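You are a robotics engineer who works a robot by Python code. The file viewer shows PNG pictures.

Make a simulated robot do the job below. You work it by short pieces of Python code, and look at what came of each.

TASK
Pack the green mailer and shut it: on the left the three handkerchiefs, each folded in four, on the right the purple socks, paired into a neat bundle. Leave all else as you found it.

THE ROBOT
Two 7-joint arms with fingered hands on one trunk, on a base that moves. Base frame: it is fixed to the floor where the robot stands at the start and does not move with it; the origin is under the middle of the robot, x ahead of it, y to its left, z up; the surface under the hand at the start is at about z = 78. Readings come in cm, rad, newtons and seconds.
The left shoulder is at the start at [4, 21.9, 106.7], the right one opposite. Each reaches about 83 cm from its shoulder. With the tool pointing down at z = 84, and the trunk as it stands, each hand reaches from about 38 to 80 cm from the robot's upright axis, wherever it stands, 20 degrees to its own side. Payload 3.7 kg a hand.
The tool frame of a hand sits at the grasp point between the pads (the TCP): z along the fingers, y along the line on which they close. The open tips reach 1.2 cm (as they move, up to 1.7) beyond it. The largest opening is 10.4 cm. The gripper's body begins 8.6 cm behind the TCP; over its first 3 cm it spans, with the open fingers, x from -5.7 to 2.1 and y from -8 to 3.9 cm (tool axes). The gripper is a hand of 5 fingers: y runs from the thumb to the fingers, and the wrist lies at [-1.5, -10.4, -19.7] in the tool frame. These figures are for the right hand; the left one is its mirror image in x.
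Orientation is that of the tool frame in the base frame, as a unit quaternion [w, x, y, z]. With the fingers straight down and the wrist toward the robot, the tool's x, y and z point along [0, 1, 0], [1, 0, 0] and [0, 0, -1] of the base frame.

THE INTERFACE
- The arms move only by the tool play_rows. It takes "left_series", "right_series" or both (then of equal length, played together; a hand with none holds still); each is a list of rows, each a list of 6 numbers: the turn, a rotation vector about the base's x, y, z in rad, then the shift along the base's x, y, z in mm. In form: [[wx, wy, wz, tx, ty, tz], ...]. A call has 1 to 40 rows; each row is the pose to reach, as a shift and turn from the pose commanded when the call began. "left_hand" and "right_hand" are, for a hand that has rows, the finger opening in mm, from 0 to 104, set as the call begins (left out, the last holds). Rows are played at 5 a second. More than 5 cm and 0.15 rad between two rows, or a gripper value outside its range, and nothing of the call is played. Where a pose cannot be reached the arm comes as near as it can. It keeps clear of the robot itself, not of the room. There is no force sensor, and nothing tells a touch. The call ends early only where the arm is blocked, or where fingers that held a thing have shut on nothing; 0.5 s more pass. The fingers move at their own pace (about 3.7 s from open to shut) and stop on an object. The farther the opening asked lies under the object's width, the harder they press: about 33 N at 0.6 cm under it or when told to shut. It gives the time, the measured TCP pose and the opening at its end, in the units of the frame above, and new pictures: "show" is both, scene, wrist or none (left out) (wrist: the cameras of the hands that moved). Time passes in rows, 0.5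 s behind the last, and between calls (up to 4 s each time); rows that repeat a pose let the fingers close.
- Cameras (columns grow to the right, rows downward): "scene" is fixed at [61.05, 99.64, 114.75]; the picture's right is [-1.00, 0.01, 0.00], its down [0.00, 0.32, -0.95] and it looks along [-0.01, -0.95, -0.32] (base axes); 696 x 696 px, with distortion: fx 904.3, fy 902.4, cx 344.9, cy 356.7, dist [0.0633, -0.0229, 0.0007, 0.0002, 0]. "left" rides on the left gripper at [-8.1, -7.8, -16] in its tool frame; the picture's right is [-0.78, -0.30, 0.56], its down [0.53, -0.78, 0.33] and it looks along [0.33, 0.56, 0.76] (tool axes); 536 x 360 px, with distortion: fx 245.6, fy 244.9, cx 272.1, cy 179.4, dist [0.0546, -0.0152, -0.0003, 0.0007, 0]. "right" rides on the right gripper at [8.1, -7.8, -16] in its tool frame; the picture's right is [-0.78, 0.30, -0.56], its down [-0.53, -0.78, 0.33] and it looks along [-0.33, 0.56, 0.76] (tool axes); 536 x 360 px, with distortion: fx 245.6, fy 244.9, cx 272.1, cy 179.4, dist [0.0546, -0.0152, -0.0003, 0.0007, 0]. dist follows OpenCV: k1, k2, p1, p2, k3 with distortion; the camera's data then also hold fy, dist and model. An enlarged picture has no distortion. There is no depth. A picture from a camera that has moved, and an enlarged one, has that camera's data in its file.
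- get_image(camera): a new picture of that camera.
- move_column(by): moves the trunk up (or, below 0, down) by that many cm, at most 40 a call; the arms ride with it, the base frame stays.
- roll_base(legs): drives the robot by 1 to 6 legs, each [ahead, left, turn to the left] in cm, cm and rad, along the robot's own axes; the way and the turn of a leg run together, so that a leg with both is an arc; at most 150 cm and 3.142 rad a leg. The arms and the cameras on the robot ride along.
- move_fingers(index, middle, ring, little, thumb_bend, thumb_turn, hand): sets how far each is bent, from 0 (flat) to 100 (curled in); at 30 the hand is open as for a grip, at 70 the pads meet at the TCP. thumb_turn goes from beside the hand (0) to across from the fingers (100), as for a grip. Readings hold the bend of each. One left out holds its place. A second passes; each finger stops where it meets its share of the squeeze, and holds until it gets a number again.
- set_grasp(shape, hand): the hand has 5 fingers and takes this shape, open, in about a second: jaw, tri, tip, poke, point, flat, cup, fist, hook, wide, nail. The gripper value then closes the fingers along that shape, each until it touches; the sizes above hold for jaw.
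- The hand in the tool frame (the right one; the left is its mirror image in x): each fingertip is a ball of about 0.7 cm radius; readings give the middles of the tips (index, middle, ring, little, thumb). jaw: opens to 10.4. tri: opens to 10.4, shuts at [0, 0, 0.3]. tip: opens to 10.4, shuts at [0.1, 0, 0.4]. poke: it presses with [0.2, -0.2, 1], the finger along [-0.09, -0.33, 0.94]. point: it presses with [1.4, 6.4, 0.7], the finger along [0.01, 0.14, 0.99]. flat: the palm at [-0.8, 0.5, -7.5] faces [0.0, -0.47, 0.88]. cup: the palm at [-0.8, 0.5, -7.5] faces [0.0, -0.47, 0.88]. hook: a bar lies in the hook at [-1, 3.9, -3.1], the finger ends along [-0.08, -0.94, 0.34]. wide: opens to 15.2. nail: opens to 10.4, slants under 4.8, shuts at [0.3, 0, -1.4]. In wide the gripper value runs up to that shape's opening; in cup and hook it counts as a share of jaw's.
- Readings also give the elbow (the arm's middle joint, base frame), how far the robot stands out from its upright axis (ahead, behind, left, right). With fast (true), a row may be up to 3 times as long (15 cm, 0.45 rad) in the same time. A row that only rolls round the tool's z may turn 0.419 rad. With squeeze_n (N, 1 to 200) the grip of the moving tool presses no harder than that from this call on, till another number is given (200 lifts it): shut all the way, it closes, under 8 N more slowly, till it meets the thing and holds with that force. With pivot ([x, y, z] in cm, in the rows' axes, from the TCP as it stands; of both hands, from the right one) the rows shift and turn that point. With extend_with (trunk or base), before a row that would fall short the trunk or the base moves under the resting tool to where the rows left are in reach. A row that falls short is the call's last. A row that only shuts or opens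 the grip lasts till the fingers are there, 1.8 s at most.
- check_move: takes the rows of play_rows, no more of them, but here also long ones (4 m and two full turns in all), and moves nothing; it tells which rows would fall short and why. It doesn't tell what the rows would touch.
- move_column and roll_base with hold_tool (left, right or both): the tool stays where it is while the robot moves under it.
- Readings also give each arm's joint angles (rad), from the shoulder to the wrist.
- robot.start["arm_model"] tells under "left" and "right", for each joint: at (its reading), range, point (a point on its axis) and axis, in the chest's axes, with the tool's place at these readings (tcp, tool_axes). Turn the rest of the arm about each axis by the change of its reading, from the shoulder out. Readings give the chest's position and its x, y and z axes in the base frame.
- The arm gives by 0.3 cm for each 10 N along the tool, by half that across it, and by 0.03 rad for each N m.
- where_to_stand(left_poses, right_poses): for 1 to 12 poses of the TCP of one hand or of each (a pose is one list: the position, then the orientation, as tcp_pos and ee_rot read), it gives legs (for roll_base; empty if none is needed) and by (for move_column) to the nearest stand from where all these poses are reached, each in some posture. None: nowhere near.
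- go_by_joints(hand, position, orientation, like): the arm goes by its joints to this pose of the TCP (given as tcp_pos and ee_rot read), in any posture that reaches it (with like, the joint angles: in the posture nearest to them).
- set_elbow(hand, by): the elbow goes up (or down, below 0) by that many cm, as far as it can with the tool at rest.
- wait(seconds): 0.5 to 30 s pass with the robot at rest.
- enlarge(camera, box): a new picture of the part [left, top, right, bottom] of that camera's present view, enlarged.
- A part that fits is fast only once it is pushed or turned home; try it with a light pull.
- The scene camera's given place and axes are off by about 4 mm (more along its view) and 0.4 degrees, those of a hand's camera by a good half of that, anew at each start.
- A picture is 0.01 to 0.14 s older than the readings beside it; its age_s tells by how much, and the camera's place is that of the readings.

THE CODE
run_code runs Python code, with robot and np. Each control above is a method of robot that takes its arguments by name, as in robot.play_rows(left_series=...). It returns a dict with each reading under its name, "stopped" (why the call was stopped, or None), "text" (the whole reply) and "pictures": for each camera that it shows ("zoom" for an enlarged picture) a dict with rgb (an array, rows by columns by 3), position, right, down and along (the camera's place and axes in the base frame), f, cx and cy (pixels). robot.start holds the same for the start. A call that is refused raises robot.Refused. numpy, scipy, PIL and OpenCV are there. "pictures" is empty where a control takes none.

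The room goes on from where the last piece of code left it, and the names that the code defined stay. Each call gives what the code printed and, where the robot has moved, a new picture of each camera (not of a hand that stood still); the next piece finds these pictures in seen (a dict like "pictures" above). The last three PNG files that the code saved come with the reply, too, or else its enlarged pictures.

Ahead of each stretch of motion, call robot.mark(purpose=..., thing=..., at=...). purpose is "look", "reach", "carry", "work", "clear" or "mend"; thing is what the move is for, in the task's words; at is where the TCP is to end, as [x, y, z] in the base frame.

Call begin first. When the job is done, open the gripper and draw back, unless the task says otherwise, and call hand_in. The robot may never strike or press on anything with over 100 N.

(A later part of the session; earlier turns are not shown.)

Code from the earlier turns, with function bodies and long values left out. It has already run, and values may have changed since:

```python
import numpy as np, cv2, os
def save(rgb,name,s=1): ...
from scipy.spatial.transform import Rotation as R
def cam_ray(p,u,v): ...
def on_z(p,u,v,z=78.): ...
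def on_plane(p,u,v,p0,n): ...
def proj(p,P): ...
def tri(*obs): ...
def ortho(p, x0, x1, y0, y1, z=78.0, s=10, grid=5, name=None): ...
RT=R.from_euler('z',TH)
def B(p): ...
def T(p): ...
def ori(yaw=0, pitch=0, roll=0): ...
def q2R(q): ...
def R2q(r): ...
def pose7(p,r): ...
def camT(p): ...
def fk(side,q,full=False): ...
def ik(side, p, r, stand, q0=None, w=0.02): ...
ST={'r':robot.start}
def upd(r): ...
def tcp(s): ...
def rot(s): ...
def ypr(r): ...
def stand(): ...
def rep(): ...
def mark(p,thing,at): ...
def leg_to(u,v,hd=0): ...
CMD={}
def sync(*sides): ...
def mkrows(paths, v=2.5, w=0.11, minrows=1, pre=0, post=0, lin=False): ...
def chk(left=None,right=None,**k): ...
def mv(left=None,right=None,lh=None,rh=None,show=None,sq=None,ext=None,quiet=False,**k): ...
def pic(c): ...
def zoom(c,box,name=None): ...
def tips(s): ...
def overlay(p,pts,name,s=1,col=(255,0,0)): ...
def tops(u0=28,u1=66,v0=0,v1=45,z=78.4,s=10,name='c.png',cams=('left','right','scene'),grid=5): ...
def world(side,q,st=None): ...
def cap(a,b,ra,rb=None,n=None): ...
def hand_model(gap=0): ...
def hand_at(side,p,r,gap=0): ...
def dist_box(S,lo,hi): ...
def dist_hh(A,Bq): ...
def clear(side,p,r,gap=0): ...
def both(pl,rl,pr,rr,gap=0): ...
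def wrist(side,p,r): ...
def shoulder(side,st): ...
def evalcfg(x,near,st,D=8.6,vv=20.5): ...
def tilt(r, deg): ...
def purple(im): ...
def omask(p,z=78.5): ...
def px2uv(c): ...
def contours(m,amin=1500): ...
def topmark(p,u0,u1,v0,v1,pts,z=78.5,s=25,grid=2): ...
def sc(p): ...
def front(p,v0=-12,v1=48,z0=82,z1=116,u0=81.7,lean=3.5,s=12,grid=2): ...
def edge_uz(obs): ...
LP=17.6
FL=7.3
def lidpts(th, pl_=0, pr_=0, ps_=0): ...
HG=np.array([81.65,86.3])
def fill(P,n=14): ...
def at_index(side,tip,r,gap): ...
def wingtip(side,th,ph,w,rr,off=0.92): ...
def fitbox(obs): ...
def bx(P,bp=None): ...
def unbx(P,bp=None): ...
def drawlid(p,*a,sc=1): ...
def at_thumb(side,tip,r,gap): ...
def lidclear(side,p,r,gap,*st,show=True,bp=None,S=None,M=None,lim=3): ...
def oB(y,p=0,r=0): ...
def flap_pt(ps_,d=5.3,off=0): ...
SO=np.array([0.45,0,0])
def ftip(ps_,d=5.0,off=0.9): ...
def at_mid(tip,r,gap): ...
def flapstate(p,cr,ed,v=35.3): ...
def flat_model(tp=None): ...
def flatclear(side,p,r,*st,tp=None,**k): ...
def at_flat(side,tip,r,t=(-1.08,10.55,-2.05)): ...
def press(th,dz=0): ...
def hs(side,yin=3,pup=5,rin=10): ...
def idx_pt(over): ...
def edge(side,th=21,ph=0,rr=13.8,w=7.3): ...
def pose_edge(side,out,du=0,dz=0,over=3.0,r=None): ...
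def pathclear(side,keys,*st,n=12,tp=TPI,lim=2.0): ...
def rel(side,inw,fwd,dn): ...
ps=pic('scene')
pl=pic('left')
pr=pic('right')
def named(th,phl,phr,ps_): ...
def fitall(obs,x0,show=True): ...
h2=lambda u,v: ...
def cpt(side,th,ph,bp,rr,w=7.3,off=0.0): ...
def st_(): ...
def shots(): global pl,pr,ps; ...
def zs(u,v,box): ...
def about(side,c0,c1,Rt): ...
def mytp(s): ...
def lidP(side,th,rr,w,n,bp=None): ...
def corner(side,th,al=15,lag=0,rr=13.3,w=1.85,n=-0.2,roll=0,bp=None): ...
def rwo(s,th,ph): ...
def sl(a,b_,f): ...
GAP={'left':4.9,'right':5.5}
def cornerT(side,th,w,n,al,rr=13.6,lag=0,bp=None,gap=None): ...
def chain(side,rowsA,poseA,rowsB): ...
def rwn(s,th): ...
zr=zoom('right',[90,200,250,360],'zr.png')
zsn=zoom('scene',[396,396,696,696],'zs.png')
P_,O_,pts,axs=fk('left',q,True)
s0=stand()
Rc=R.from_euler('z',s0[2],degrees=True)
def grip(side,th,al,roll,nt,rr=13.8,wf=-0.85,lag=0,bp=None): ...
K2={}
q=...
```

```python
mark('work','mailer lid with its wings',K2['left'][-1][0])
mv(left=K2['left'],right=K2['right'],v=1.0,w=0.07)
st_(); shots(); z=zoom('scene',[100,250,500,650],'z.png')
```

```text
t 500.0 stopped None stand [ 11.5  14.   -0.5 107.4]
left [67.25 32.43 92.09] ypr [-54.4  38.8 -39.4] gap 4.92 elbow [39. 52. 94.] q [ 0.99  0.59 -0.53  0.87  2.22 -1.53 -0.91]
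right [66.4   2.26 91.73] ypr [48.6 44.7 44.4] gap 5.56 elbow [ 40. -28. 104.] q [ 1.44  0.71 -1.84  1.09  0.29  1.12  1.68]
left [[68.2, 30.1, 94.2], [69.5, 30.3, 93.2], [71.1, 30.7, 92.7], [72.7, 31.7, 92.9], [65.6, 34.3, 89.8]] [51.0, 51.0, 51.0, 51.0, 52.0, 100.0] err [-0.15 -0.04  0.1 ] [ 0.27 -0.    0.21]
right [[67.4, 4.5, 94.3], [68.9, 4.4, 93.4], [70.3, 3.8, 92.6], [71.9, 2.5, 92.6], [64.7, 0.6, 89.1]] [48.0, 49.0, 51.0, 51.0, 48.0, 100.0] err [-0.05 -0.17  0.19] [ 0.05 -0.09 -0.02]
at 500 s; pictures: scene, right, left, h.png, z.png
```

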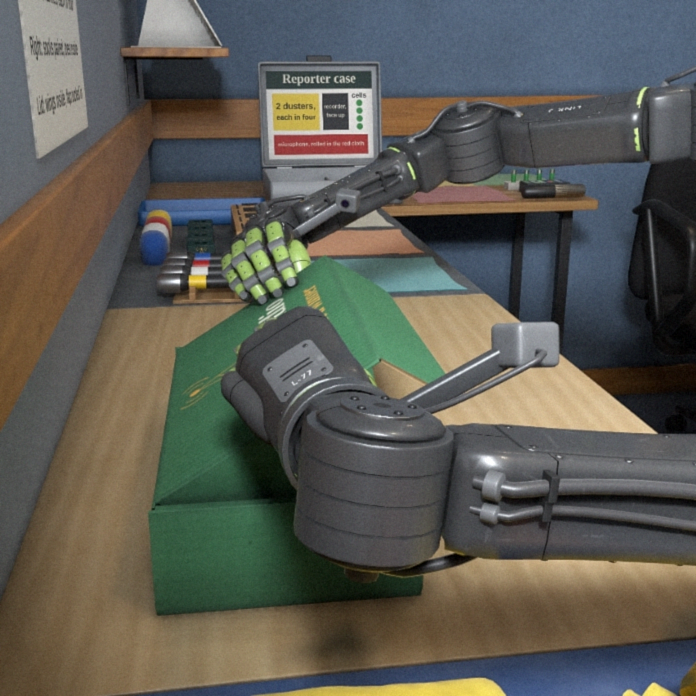

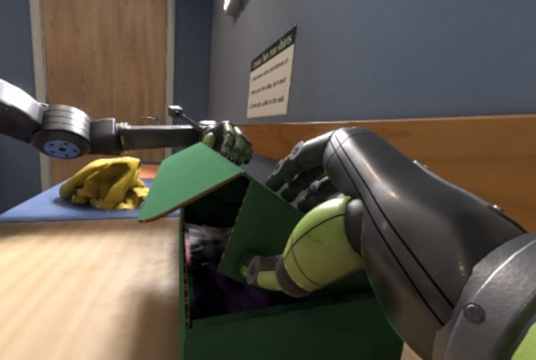

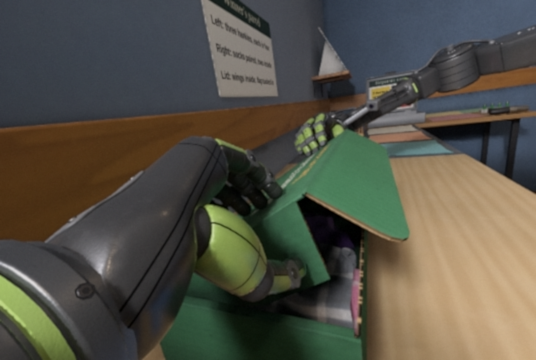

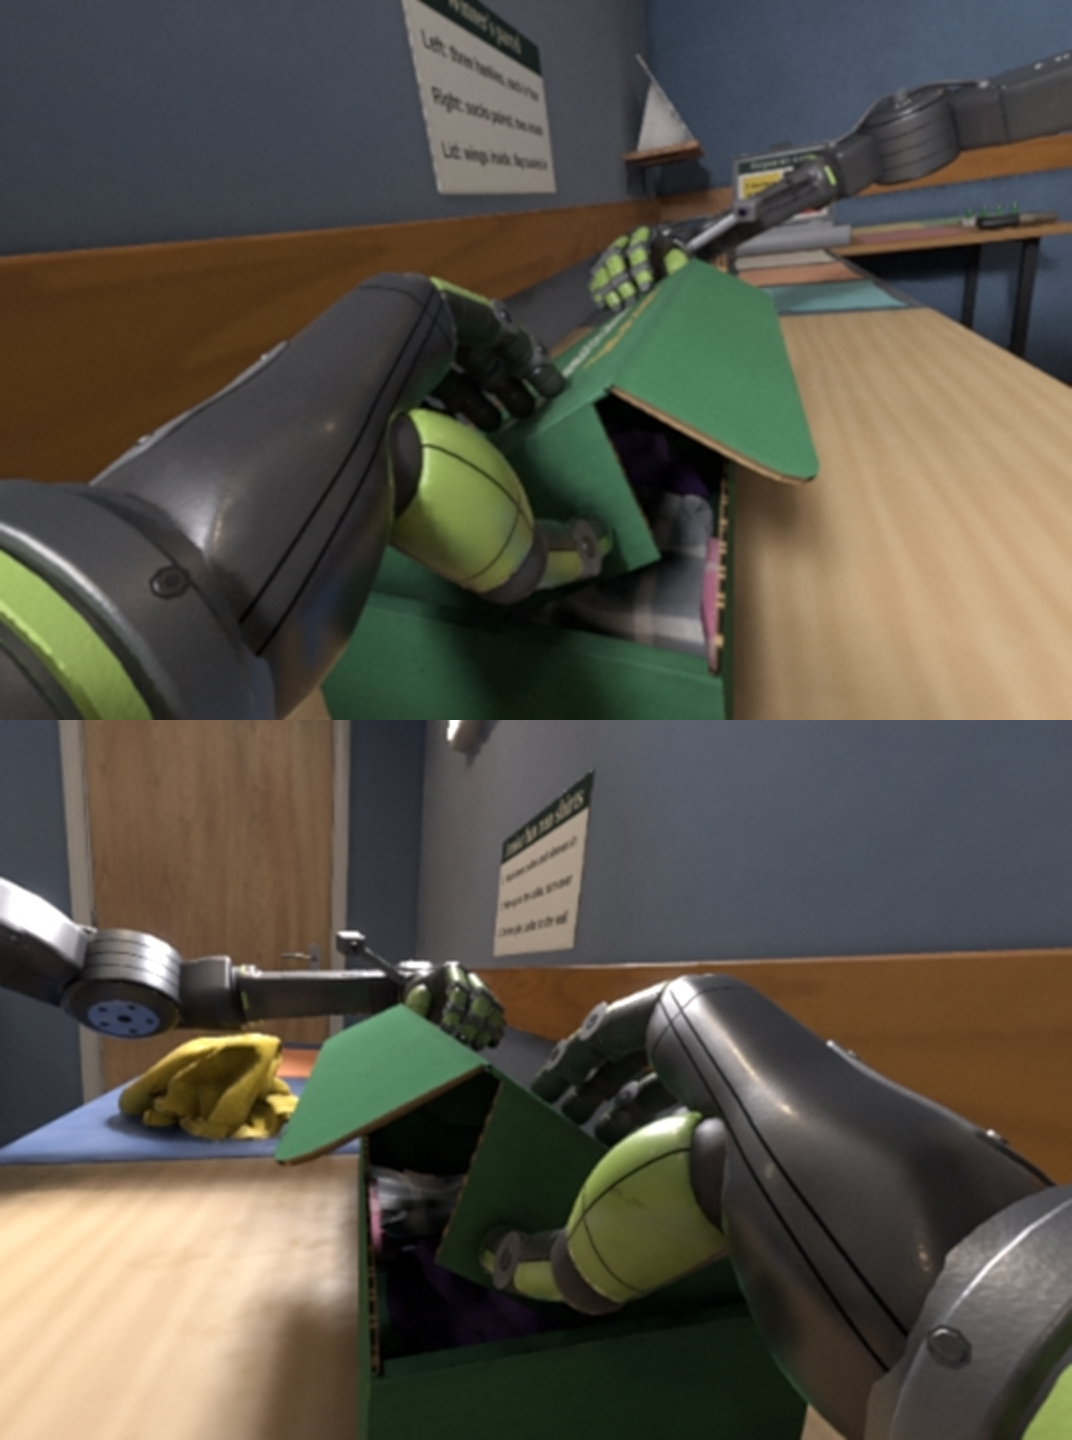

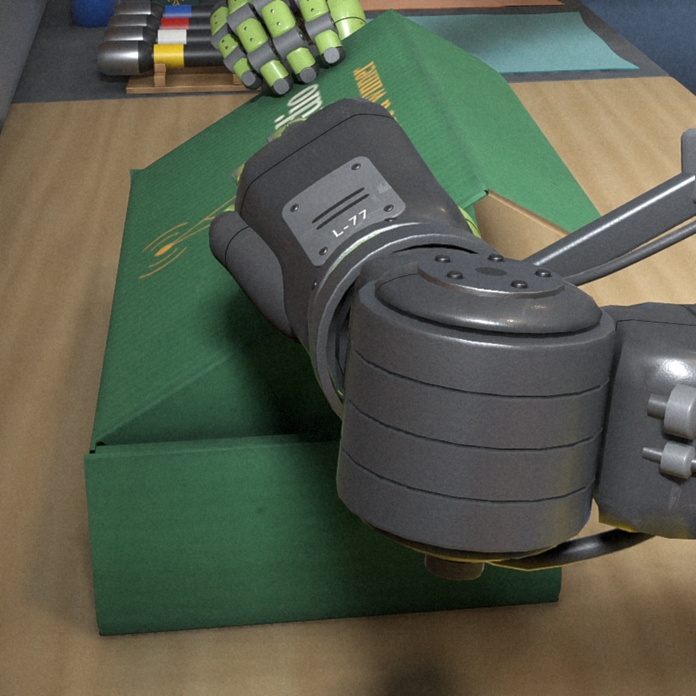

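```python
zl=zoom('left',[270,180,430,350],'zl.png'); zr=zoom('right',[130,160,290,340],'zr.png')
b=[100,250,500,650]
obs=[(ps,'BLb',zs(99,635,b)),(ps,'FLb',zs(559,600,b)),(ps,'BLt',zs(84,455,b)),(ps,'BRt',zs(131,169,b)),(ps,'cL',zs(486,190,b)),(ps,'cR',zs(390,11,b)),
 (pl,'cL',h2(610,388)),(pl,'wL',h2(660,558)),(pl,'fL',h2(808,479)),(pl,'FLt',h2(722,672)),(pl,'cR',h2(693,259)),(pr,'cR',h2(488,345)),(pr,'wR',h2(436,540)),(pr,'fR',h2(280,441)),(pr,'cL',h2(398,284))]
x=fitall(obs,[0,-2,0,60,100,100,63]); BP=list(x[:3]); rwn('left',x[3]); rwn('right',x[3]); print(pl['position'].round(1),pr['position'].round(1))
```

```text
BP [-1.22 -2.57 -0.07] theta 58.0 phiL 104.1 phiR 103.6 psi 61.7
[('BLb', 0.05), ('FLb', 0.06), ('BLt', 0.08), ('BRt', 0.25), ('cL', 0.14), ('cR', 0.61), ('cL', 0.44), ('wL', 0.18), ('fL', 0.23), ('FLt', 0.34), ('cR', 0.25), ('cR', 0.39), ('wR', 0.43), ('fR', 0.2), ('cL', 0.84)]
left r,w,n [[13.6, -0.8, -4.4], [12.0, -0.6, -4.1], [10.3, -1.0, -3.6], [9.1, -2.0, -2.6], [13.6, 4.3, -0.2]]
right r,w,n [[13.9, -0.8, -3.2], [12.1, -0.8, -3.2], [10.5, -0.8, -2.6], [9.2, -1.7, -1.4], [13.3, 5.1, 0.7]]
[ 60.4  48.4 100.8] [ 58.9 -14.4  98.4]
at 500 s; pictures: zl.png, zr.png
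```

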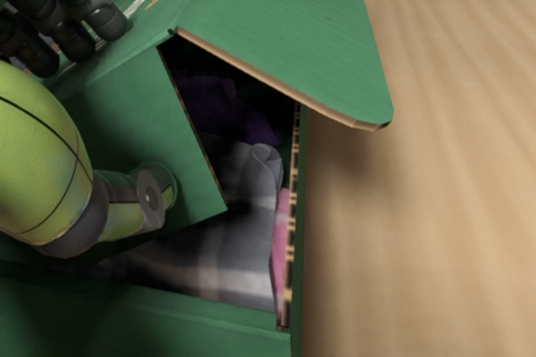

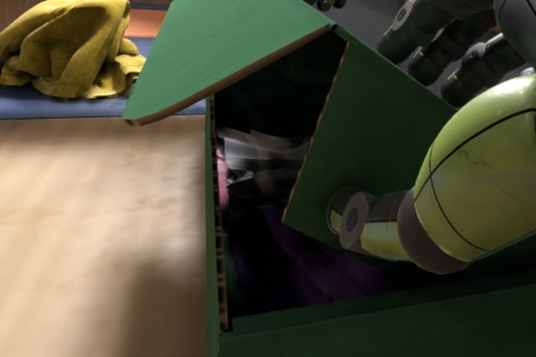

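```python
bp_old=[-1.3,4.14,0.81]
for zz in (81.5,82.5,83.5):
    print(zz,'pink tip',unbx(on_z(ps,305.5,497,zz)+SO,bp_old).round(2),'grey',unbx(on_z(ps,292,463,zz+1.2)+SO,bp_old).round(2),unbx(on_z(ps,297,500,zz+1.2)+SO,bp_old).round(2))
print('wall top pts',[unbx(on_z(ps,u,v,86.35)+SO,bp_old).round(2).tolist() for u,v in((324,503),(315,465),(290,352))])
im=np.clip(zl['rgb'].astype(float)*1.6,0,255); save(im[100:357,200:340],'a.png',s=4)
zl2=zoom('left',[325,225,385,345]); save(np.clip(zl2['rgb'].astype(float)*1.7,0,255),'b.png',s=2)
for nm,px,zz in (('wall inner top',(288,250),86.35),('wall inner top',(283,320),86.35),('grey edge',(271,255),84),('pink last',(286,250),82.3)): print(nm,unbx(on_z(zl,*px,zz)).round(2))
```

```text
81.5 pink tip [64.16 24.84 81.5 ] grey [64.89 21.03 82.7 ] [65.04 27.54 82.7 ]
82.5 pink tip [64.33 26.76 82.5 ] grey [65.04 23.14 83.7 ] [65.19 29.44 83.7 ]
83.5 pink tip [64.5  28.68 83.5 ] grey [65.2  25.25 84.7 ] [65.34 31.35 84.7 ]
wall top pts [[63.85, 35.17, 86.35], [63.83, 29.3, 86.35], [63.56, 3.02, 86.35]]
wall inner top [63.66 32.25 86.35]
wall inner top [63.67 35.18 86.35]
grey edge [64.51 30.06 84.  ]
pink last [64.11 27.77 82.3 ]
at 500 s; pictures: a.png, b.png
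```

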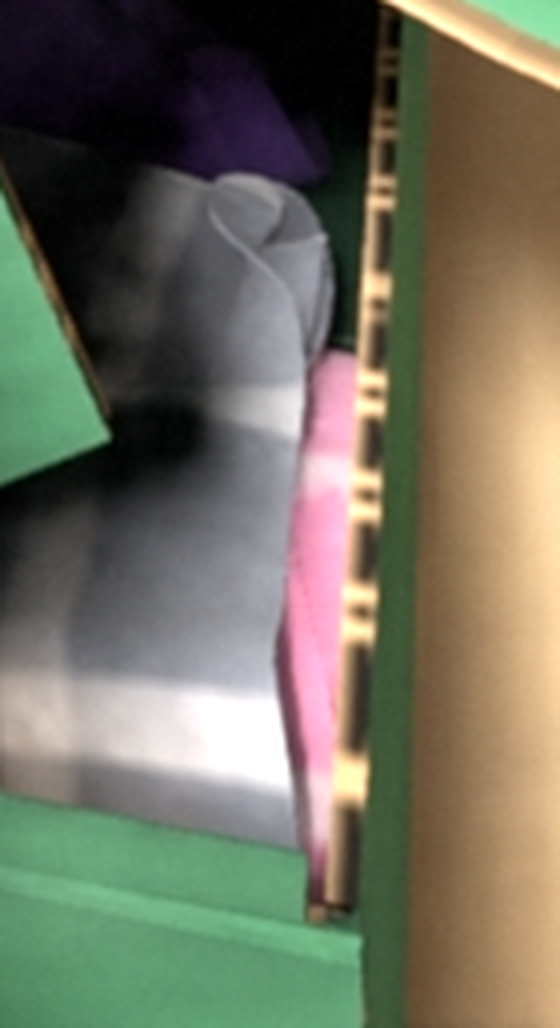

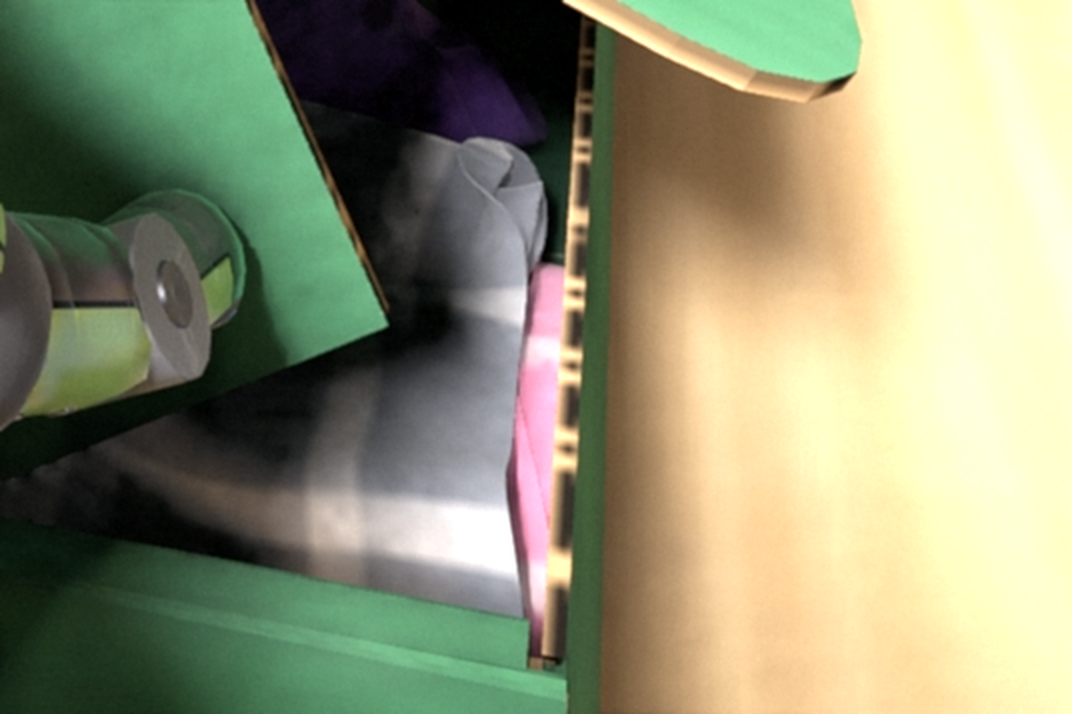

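```python
th1=58.0
def lidC(th,rr,w,v=17.85,bp=None):
    t=np.radians(th); return bx(np.array([HG[0],v,HG[1]])+rr*np.array([-np.sin(t),0,np.cos(t)])+w*np.array([-np.cos(t),0,-np.sin(t)]),bp)
def pinch(th,psi,a=5.0,rf=11.5,wf=-0.9,off=0.9,bp=None,vv=17.85):
    bp=BP if bp is None else bp; s_=np.radians(psi)
    Tm=lidC(th,LP+a*np.cos(s_)+off*np.sin(s_),a*np.sin(s_)-off*np.cos(s_),vv,bp); F=lidC(th,rf,wf,vv,bp)
    d=F-Tm; L=np.linalg.norm(d); pit=np.degrees(np.arcsin(d[2]/L))+0.5
    r=ori(bp[0],pit,0); return (F+Tm)/2-(RT.inv()*r).apply([0,0,0.33]),r,L-1.45,pit
for th,psi in((58,62),(59,75),(61,92),(63,110),(70,110)):
    p,r_,g,pit=pinch(th,psi); print(th,psi,p.round(1),round(g,2),round(pit,1)); lidclear('left',p,r_,g,th,90,90,psi,lim=2)
# right: turn about the fingertips
cF=tips('right')[:3].mean(0); er_=lidC(th1,1,0)-lidC(th1,0,0)
def turnR(deg,shift=(0,0,0)):
    Rt=R.from_rotvec(er_*np.radians(deg)); p,r=CMD['right']; return cF+Rt.apply(p-cF)+shift,RT*Rt*RT.inv()*r
pR,rR=turnR(17); print(((RT.inv()*rR).apply(np.array(ST['r']['right_fingertips']))+pR).round(1)); lidclear('right',pR,rR,5.5,th1,90,90,62,lim=3)
pP,rP,gP,_=pinch(th1,60,wf=-0.85,off=1.2); print(pP,gP)
r0=CMD['left'][1]; print(np.degrees((rP*r0.inv()).magnitude()))
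Lk=[(CMD['left'][0]+[0.2,2.0,1.3],sl(r0,rP,0.06)),(np.array([66.5,34.2,98.3]),sl(r0,rP,0.35)),(np.array([65.2,25,100.3]),sl(r0,rP,0.75)),(pP+[0.2,0.8,3.4],sl(r0,rP,0.97)),(pP,rP)]
Rk=[turnR(12),turnR(17),turnR(17),turnR(17),turnR(17)]
c=chk(Lk,Rk,v=2.2,w=0.11)
out,_=mkrows({'left':Lk,'right':Rk},v=2.2,w=0.11)
for i,row in enumerate(np.array(out['left_series'])):
    p=CMD['left'][0]+T(row[3:]/10); r_=R.from_rotvec(row[:3])*CMD['left'][1]; g=min(gP,4.9+max(0,i)*0.56)
    o=lidclear('left',p,r_,g,th1,90,90,62,show=False); ks=sorted(o,key=lambda k:o[k][0])[:3]
    print(i,p.round(1),round(g,1),[(k,o[k][0],o[k][1]) for k in ks],(p+(RT.inv()*r_).apply([1.5,-10.4,-19.7])).round(0))
```

```text
58 62 [64.6 17.9 93.9] 9.01 -3.6
left [64.6 17.9 93.9] {'panel': (-0.1, [-1, 5, 0]), 'flap': (-0.0, [0, -5, 0])}
59 75 [64.7 17.9 93.1] 8.47 3.1
left [64.7 17.9 93.1] {'panel': (-0.1, [-1, 5, 0]), 'flap': (-0.0, [0, -5, 0])}
61 92 [65.  17.9 92. ] 7.59 12.5
left [65.  17.9 92. ] {'panel': (-0.1, [-1, 4, 0]), 'flap': (-0.0, [0, -5, 0])}
63 110 [65.4 17.9 91.2] 6.44 21.9
left [65.4 17.9 91.2] {'panel': (-0.2, [-1, 4, 0]), 'flap': (0.0, [0, -4, 0])}
70 110 [65.  17.9 89.5] 6.44 28.9
left [65.  17.9 89.5] {'panel': (-0.2, [-1, 4, 0]), 'flap': (0.0, [0, -4, 0]), 'front': (0.2, [0, -4, 0])}
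[[67.4  4.6 94. ]
 [68.9  4.5 93.2]
 [70.4  3.9 92.5]
 [72.2  3.  92.8]
 [65.4 -0.8 90. ]]
right [66.8  1.7 92.1] {'panel': (-0.5, [1, 3, 0]), 'wr': (1.2, [0, -4, 0]), 'wallR': (2.9, [0, -4, 0])}
[64.51517745 17.899407   94.05497605] 9.222034850185413
85.543344851822
18 rows: every row is in reach
left fingertips at the last pose, as now bent (base frame): [[64.2, 27.0, 93.4], [63.9, 28.7, 93.4], [63.8, 30.4, 93.7], [64.0, 31.8, 94.9], [57.7, 26.9, 94.1]]
right fingertips at the last pose, as now bent (base frame): [[65.9, 14.5, 94.0], [67.4, 14.5, 93.1], [69.0, 14.2, 92.5], [70.8, 13.5, 92.7], [64.8, 9.0, 90.1]]
0 [67.5 33.2 92.1] 4.9 [('wl', -0.4, [0, -3, 0]), ('panel', -0.2, [1, 3, 0]), ('wallL', 2.8, [0, -3, 0])] [68. 55. 97.]
1 [67.6 34.3 92.8] 5.5 [('panel', 0.6, [1, 3, 0]), ('wl', 0.9, [0, -3, 0]), ('flap', 3.4, [1, 3, 0])] [68. 56. 98.]
2 [67.6 34.5 93.7] 6.0 [('wl', 1.3, [0, -4, 0]), ('panel', 1.5, [1, 4, 0]), ('flap', 3.6, [1, 4, 0])] [ 67.  56. 100.]
3 [67.4 34.4 94.9] 6.6 [('wl', 1.4, [0, -4, 0]), ('panel', 2.3, [0, -4, 0]), ('flap', 2.7, [0, -4, 0])] [ 65.  55. 103.]
4 [67.  34.4 96.4] 7.1 [('wl', 1.5, [0, -4, 0]), ('flap', 1.7, [0, -4, 0]), ('panel', 1.8, [0, -4, 0])] [ 64.  54. 106.]
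5 [66.7 34.3 97.8] 7.7 [('panel', 1.7, [0, -5, 0]), ('flap', 1.7, [0, -5, 0]), ('wl', 1.8, [0, -5, 0])] [ 62.  53. 109.]
6 [66.4 34.1 98.5] 8.3 [('panel', 2.1, [0, -5, 0]), ('flap', 2.1, [0, -5, 0]), ('wl', 2.3, [0, -5, 0])] [ 61.  52. 111.]
7 [66.2 33.  99. ] 8.8 [('flap', 2.2, [0, -5, 0]), ('panel', 2.4, [0, -5, 0]), ('wl', 2.6, [0, -5, 0])] [ 60.  49. 113.]
8 [65.9 31.3 99.5] 9.2 [('flap', 2.9, [0, -5, 0]), ('panel', 3.2, [0, -5, 0]), ('wl', 3.5, [0, -5, 0])] [ 59.  46. 115.]
9 [65.6 29.2 99.9] 9.2 [('flap', 3.7, [0, -5, 0]), ('panel', 3.9, [0, -5, 0]), ('wl', 5.0, [0, -5, 0])] [ 58.  42. 116.]
10 [ 65.4  27.2 100.2] 9.2 [('flap', 4.3, [0, -5, 0]), ('panel', 4.6, [0, -5, 0]), ('wl', 7.0, [0, -5, 0])] [ 57.  38. 118.]
11 [ 65.2  25.4 100.3] 9.2 [('flap', 4.8, [0, -5, 0]), ('panel', 5.0, [0, -5, 0]), ('wl', 8.9, [0, -5, 0])] [ 57.  35. 119.]
12 [ 65.1  23.5 100.1] 9.2 [('flap', 4.9, [0, -5, 0]), ('panel', 5.2, [0, -5, 0]), ('wl', 10.1, [-4, 5, -1])] [ 56.  31. 119.]
13 [64.9 21.5 99.4] 9.2 [('flap', 4.6, [0, -5, 0]), ('panel', 4.9, [-1, 5, 0]), ('wl', 11.0, [-4, 5, -1])] [ 56.  28. 119.]
14 [64.8 19.6 98.4] 9.2 [('panel', 3.8, [-1, 5, 0]), ('flap', 3.9, [0, -5, 0]), ('front', 11.4, [0, -5, 0])] [ 56.  24. 119.]
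15 [64.7 18.6 97.1] 9.2 [('panel', 2.6, [-1, 5, 0]), ('flap', 3.0, [0, -5, 0]), ('front', 10.3, [0, -5, 0])] [ 56.  21. 118.]
16 [64.5 18.  95.1] 9.2 [('panel', 0.8, [-1, 5, 0]), ('flap', 1.3, [0, -5, 0]), ('front', 8.4, [0, -5, 0])] [ 56.  20. 116.]
17 [64.5 17.9 94.1] 9.2 [('panel', -0.1, [-1, 5, 0]), ('flap', 0.5, [0, -5, 0]), ('front', 7.4, [0, -5, 0])] [ 56.  20. 115.]
at 500 s; pictures: scene
```

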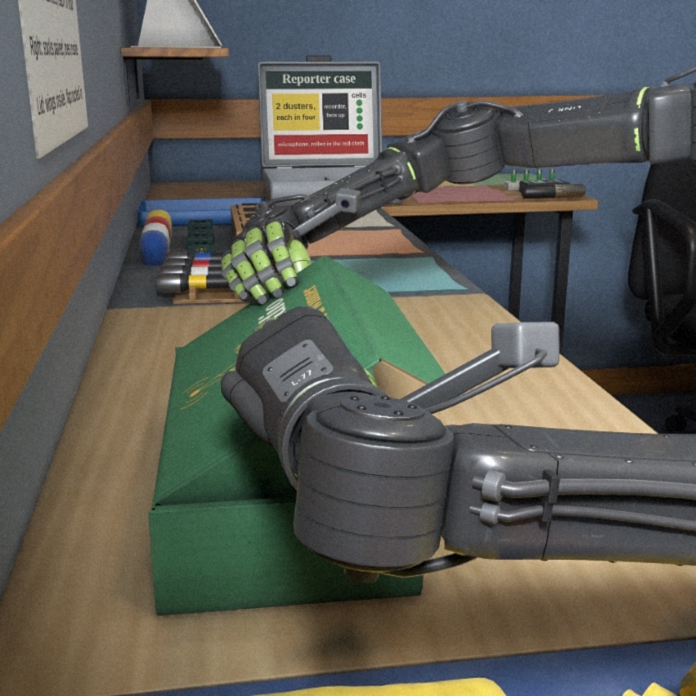

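```python
pP,rP,gP,_=pinch(59.0,60,wf=-0.9,off=1.2)
Lk=[(CMD['left'][0]+[0.2,2.0,1.3],sl(r0,rP,0.06)),(np.array([66.5,34.2,98.3]),sl(r0,rP,0.35)),(np.array([65.2,25,99.6]),sl(r0,rP,0.75)),(pP+[0.2,0.8,3.2],sl(r0,rP,0.97)),(pP,rP)]
mark('reach','tuck flap of the mailer',pP)
mv(left=Lk,right=Rk,lh=gP*10,v=2.2,w=0.11)
st_(); shots(); z=zoom('scene',[100,250,500,650],'z.png')
```

```text
t 505.2 stopped None stand [ 11.5  14.   -0.5 107.4]
left [64.27 17.85 93.92] ypr [-1.3 -4.9  0.3] gap 9.24 elbow [ 45.  46. 106.] q [ 1.49  0.4  -1.24  1.7   1.   -1.67  1.15]
right [66.78  1.5  92.15] ypr [63.9 32.7 34.3] gap 5.52 elbow [ 42. -25. 107.] q [ 1.6   0.59 -1.96  0.91  0.09  1.28  1.85]
left [[69.5, 17.1, 93.1], [69.5, 18.8, 93.1], [69.8, 20.6, 93.5], [69.7, 22.0, 95.1], [58.9, 18.0, 94.1]] [35.0, 34.0, 35.0, 34.0, 34.0, 98.0] err [-0.12 -0.06  0.1 ] [ 0.3   0.   -0.15]
right [[67.4, 4.4, 94.0], [68.9, 4.2, 93.2], [70.5, 3.9, 92.7], [72.3, 3.2, 92.9], [65.4, -1.1, 90.0]] [49.0, 49.0, 49.0, 49.0, 49.0, 100.0] err [-0.   -0.16  0.06] [ 0.13 -0.22  0.02]
at 505 s; pictures: scene, right, left, h.png, z.png
```

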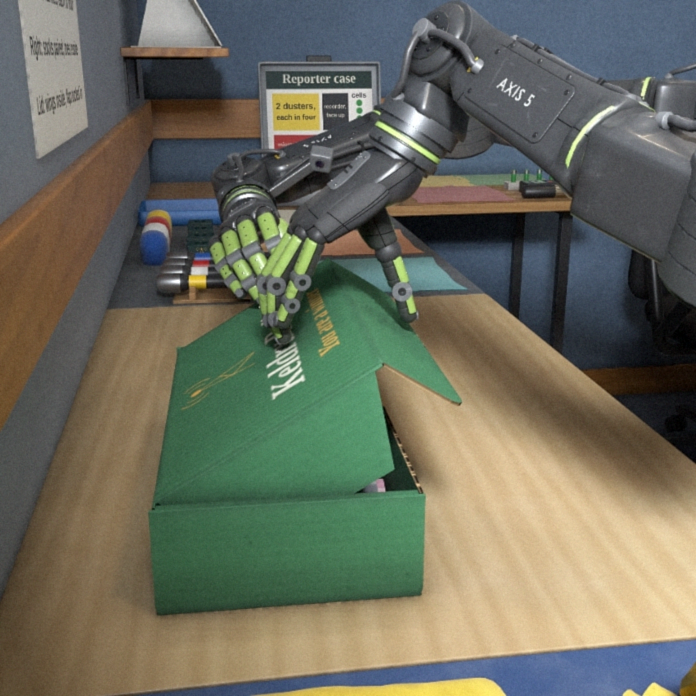

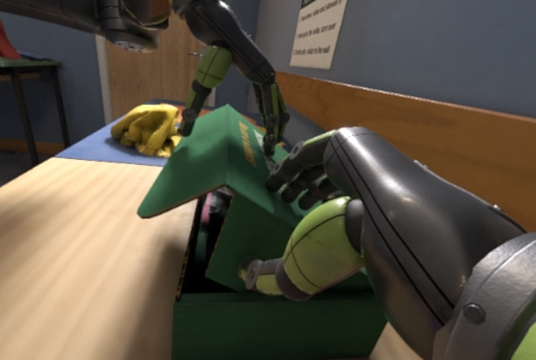

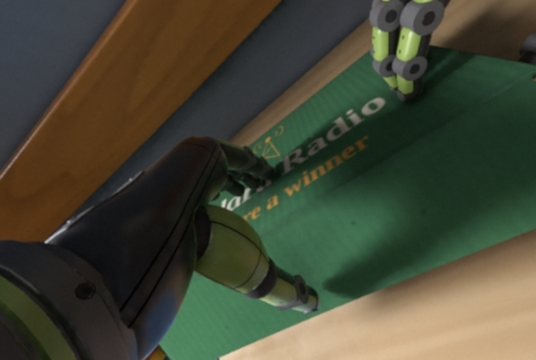

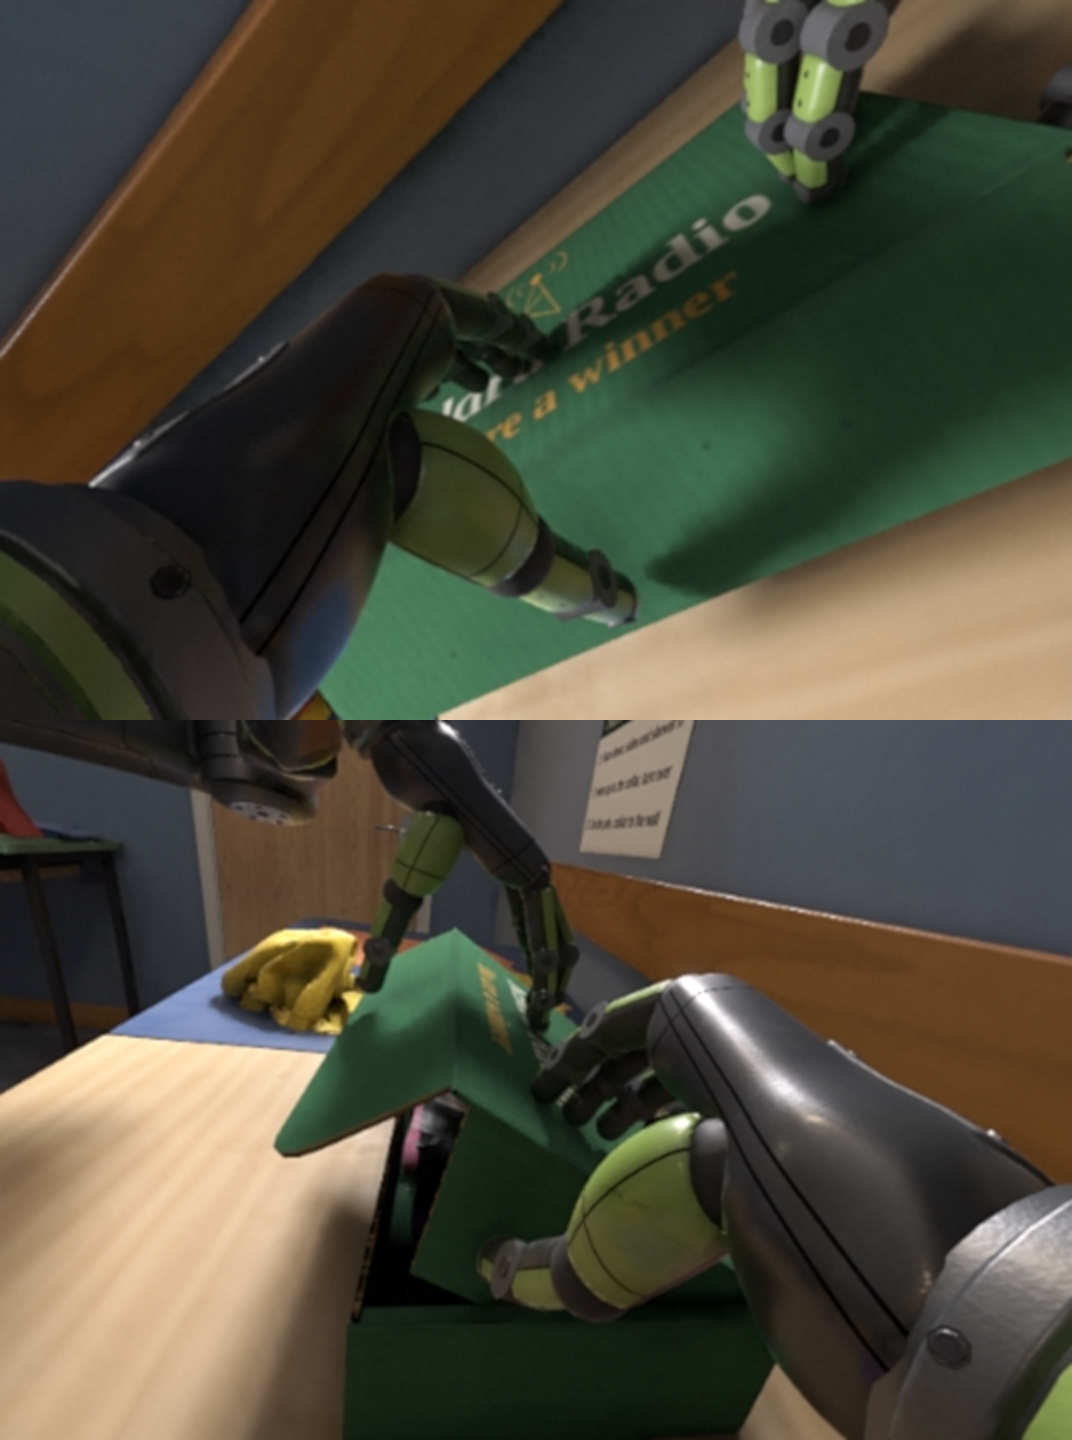

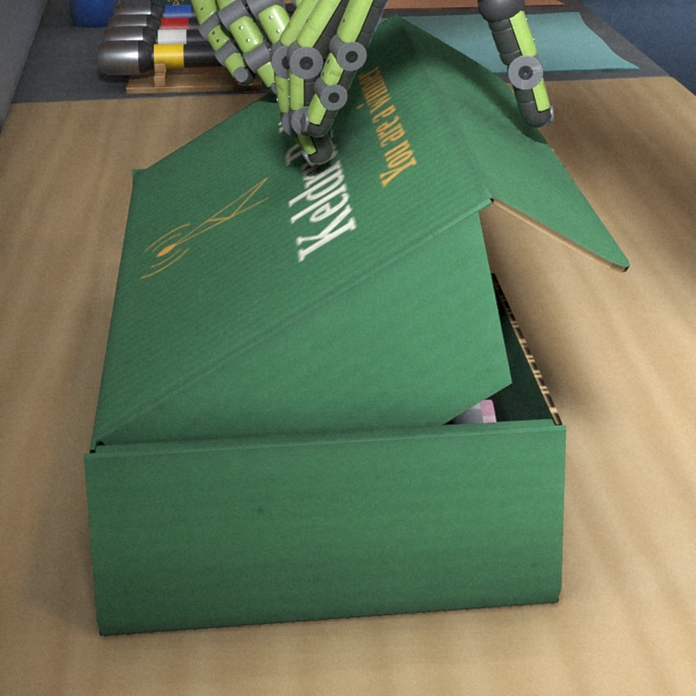

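```python
b=[100,250,500,650]
obs=[(ps,'BLb',zs(99,635,b)),(ps,'FLb',zs(560,602,b)),(ps,'BLt',zs(84,455,b)),(ps,'FLt',zs(566,426,b)),(ps,'BRt',zs(133,169,b)),(ps,'cL',zs(492,200,b)),(ps,'cR',zs(395,15,b)),(ps,'wL',zs(512,382,b)),(ps,'fL',zs(626,268,b)),
 (pr,'cR',h2(451,368)),(pr,'wR',h2(412,546)),(pr,'fR',h2(281,432)),(pr,'cL',h2(456,208))]
x=fitall(obs,[-1,-2.5,0,60,90,90,63]); BP=list(x[:3]); rwn('left',x[3]); rwn('right',x[3])
save(np.vstack([drawlid(pl,*x[3:],sc=2),drawlid(pr,*x[3:],sc=2)]),'h.png')
zz_=dict(z); zz_['position']=z['position']+SO; save(drawlid(zz_,*x[3:],sc=1.5),'z.png')
print(LP,FL)
```

```text
BP [-1.7  -2.65  0.12] theta 58.9 phiL 92.4 phiR 88.3 psi 63.1
[('BLb', 0.19), ('FLb', 0.15), ('BLt', 0.06), ('FLt', 0.16), ('BRt', 0.4), ('cL', 0.29), ('cR', 0.46), ('wL', 0.23), ('fL', 0.15), ('cR', 0.3), ('wR', 0.32), ('fR', 0.09), ('cL', 0.98)]
left r,w,n [[11.6, -1.0, -17.5], [11.6, -0.9, -15.8], [11.7, -1.3, -14.0], [12.6, -2.7, -12.6], [21.3, 3.8, -16.9]]
right r,w,n [[13.6, -0.7, -2.9], [11.9, -0.9, -2.8], [10.2, -1.3, -2.5], [8.8, -2.4, -1.9], [13.1, 3.5, 2.6]]
17.6 7.3
at 505 s; pictures: h.png, z.png
```

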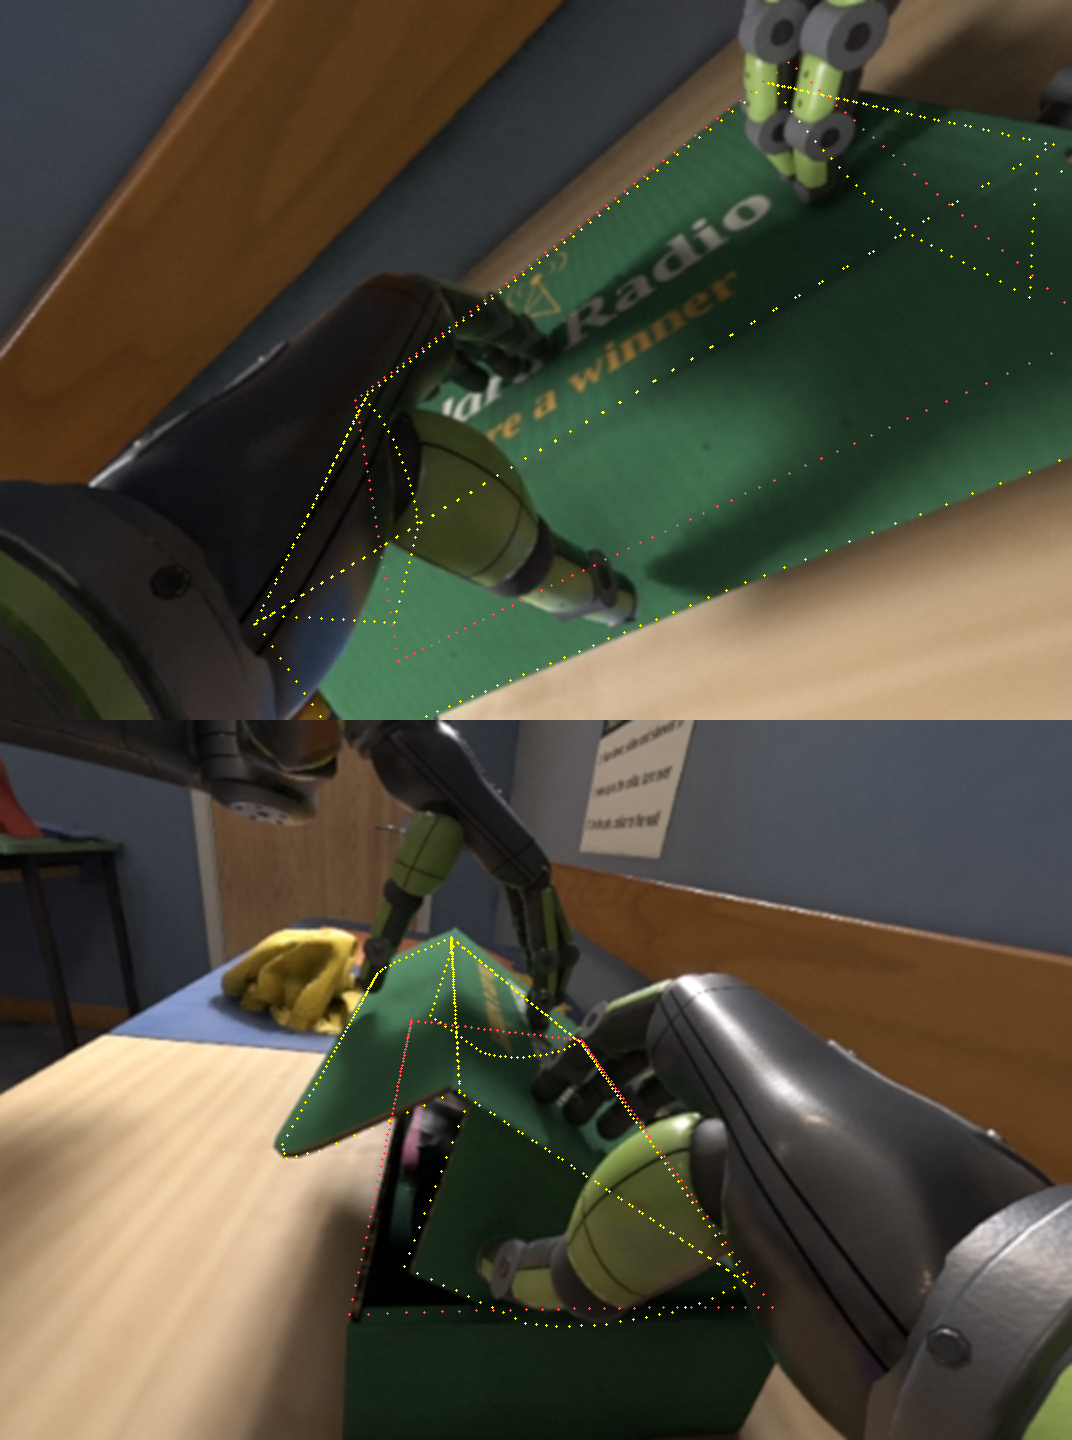

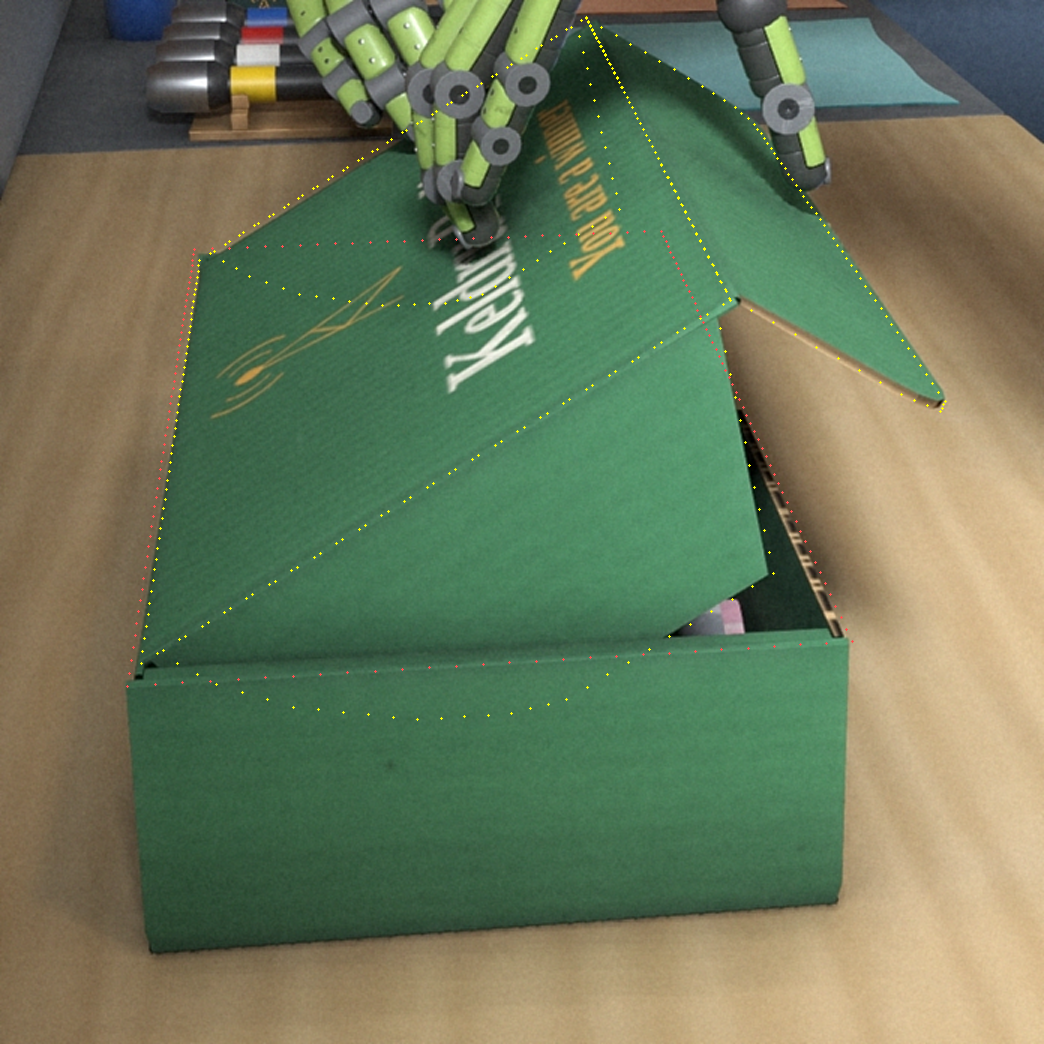

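```python
print('pink',[unbx(on_z(z,495,403,zz)+SO).round(2).tolist() for zz in (81,82,83)])
def hingeTurn(side,deg,extra=(0,0,0),frac=1.0):
    O=lidC(0,0,0); ax=lidC(0,0,0,v=18.85)-O; Rt=R.from_rotvec(-ax*np.radians(deg)); p,r=CMD[side]
    return O+Rt.apply(p-O)+extra, RT*R.from_rotvec(-ax*np.radians(deg*frac))*RT.inv()*r
PK=[pinch(th,psi) for th,psi in((59.3,75),(60,92),(61.5,110))]
Lk=[(p,r_) for p,r_,g,_ in PK]; g1=PK[-1][2]
Rk=[hingeTurn('right',d) for d in (0.4,1.1,2.5)]
print(Rk[-1][0]-CMD['right'][0],g1)
c=chk(Lk,Rk,v=1.0,w=0.1)
if 'every row' in c['text']:
    mark('work','tuck flap of the mailer',Lk[-1][0])
    mv(left=Lk,right=Rk,lh=g1*10,v=1.0,w=0.1)
    st_(); shots(); z=zoom('scene',[100,250,500,650],'z.png')
```

```text
pink [[64.02, 22.68, 81.0], [64.38, 24.66, 82.0], [64.74, 26.64, 83.0]]
[-0.24147381  0.00715539 -0.51722603] 6.442775332709312
6 rows: every row is in reach
left fingertips at the last pose, as now bent (base frame): [[67.1, 27.5, 93.1], [66.9, 29.2, 93.1], [66.6, 30.9, 93.5], [65.8, 32.3, 95.0], [57.0, 27.0, 89.4]]
right fingertips at the last pose, as now bent (base frame): [[65.6, 14.4, 93.4], [67.1, 14.4, 92.7], [68.8, 14.4, 92.3], [70.6, 13.9, 92.6], [64.6, 8.7, 89.4]]
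t 507.6 stopped None stand [ 11.5  14.   -0.5 107.4]
left [65.3  18.04 91.75] ypr [-1.8 20.4  0.4] gap 5.42 elbow [ 44.  49. 102.] q [ 1.38  0.5  -1.38  2.    0.46 -1.56  1.37]
right [66.39  1.64 91.53] ypr [65.5 33.2 31.7] gap 5.48 elbow [ 42. -25. 107.] q [ 1.6   0.61 -1.96  0.96  0.08  1.24  1.81]
left [[68.7, 17.4, 92.5], [68.6, 19.0, 92.5], [68.1, 20.7, 92.9], [67.8, 22.2, 94.0], [62.1, 18.2, 90.2]] [49.0, 49.0, 53.0, 54.0, 48.0, 100.0] err [-0.2  -0.07  0.21] [0.42 0.02 0.02]
right [[67.1, 4.5, 93.4], [68.4, 4.4, 92.7], [70.1, 4.1, 92.2], [71.9, 3.3, 92.5], [65.1, -1.0, 89.4]] [49.0, 49.0, 49.0, 49.0, 49.0, 100.0] err [-0.16 -0.02 -0.05] [-0.24  0.04  0.15]
at 508 s; pictures: scene, right, left, h.png, z.png
```

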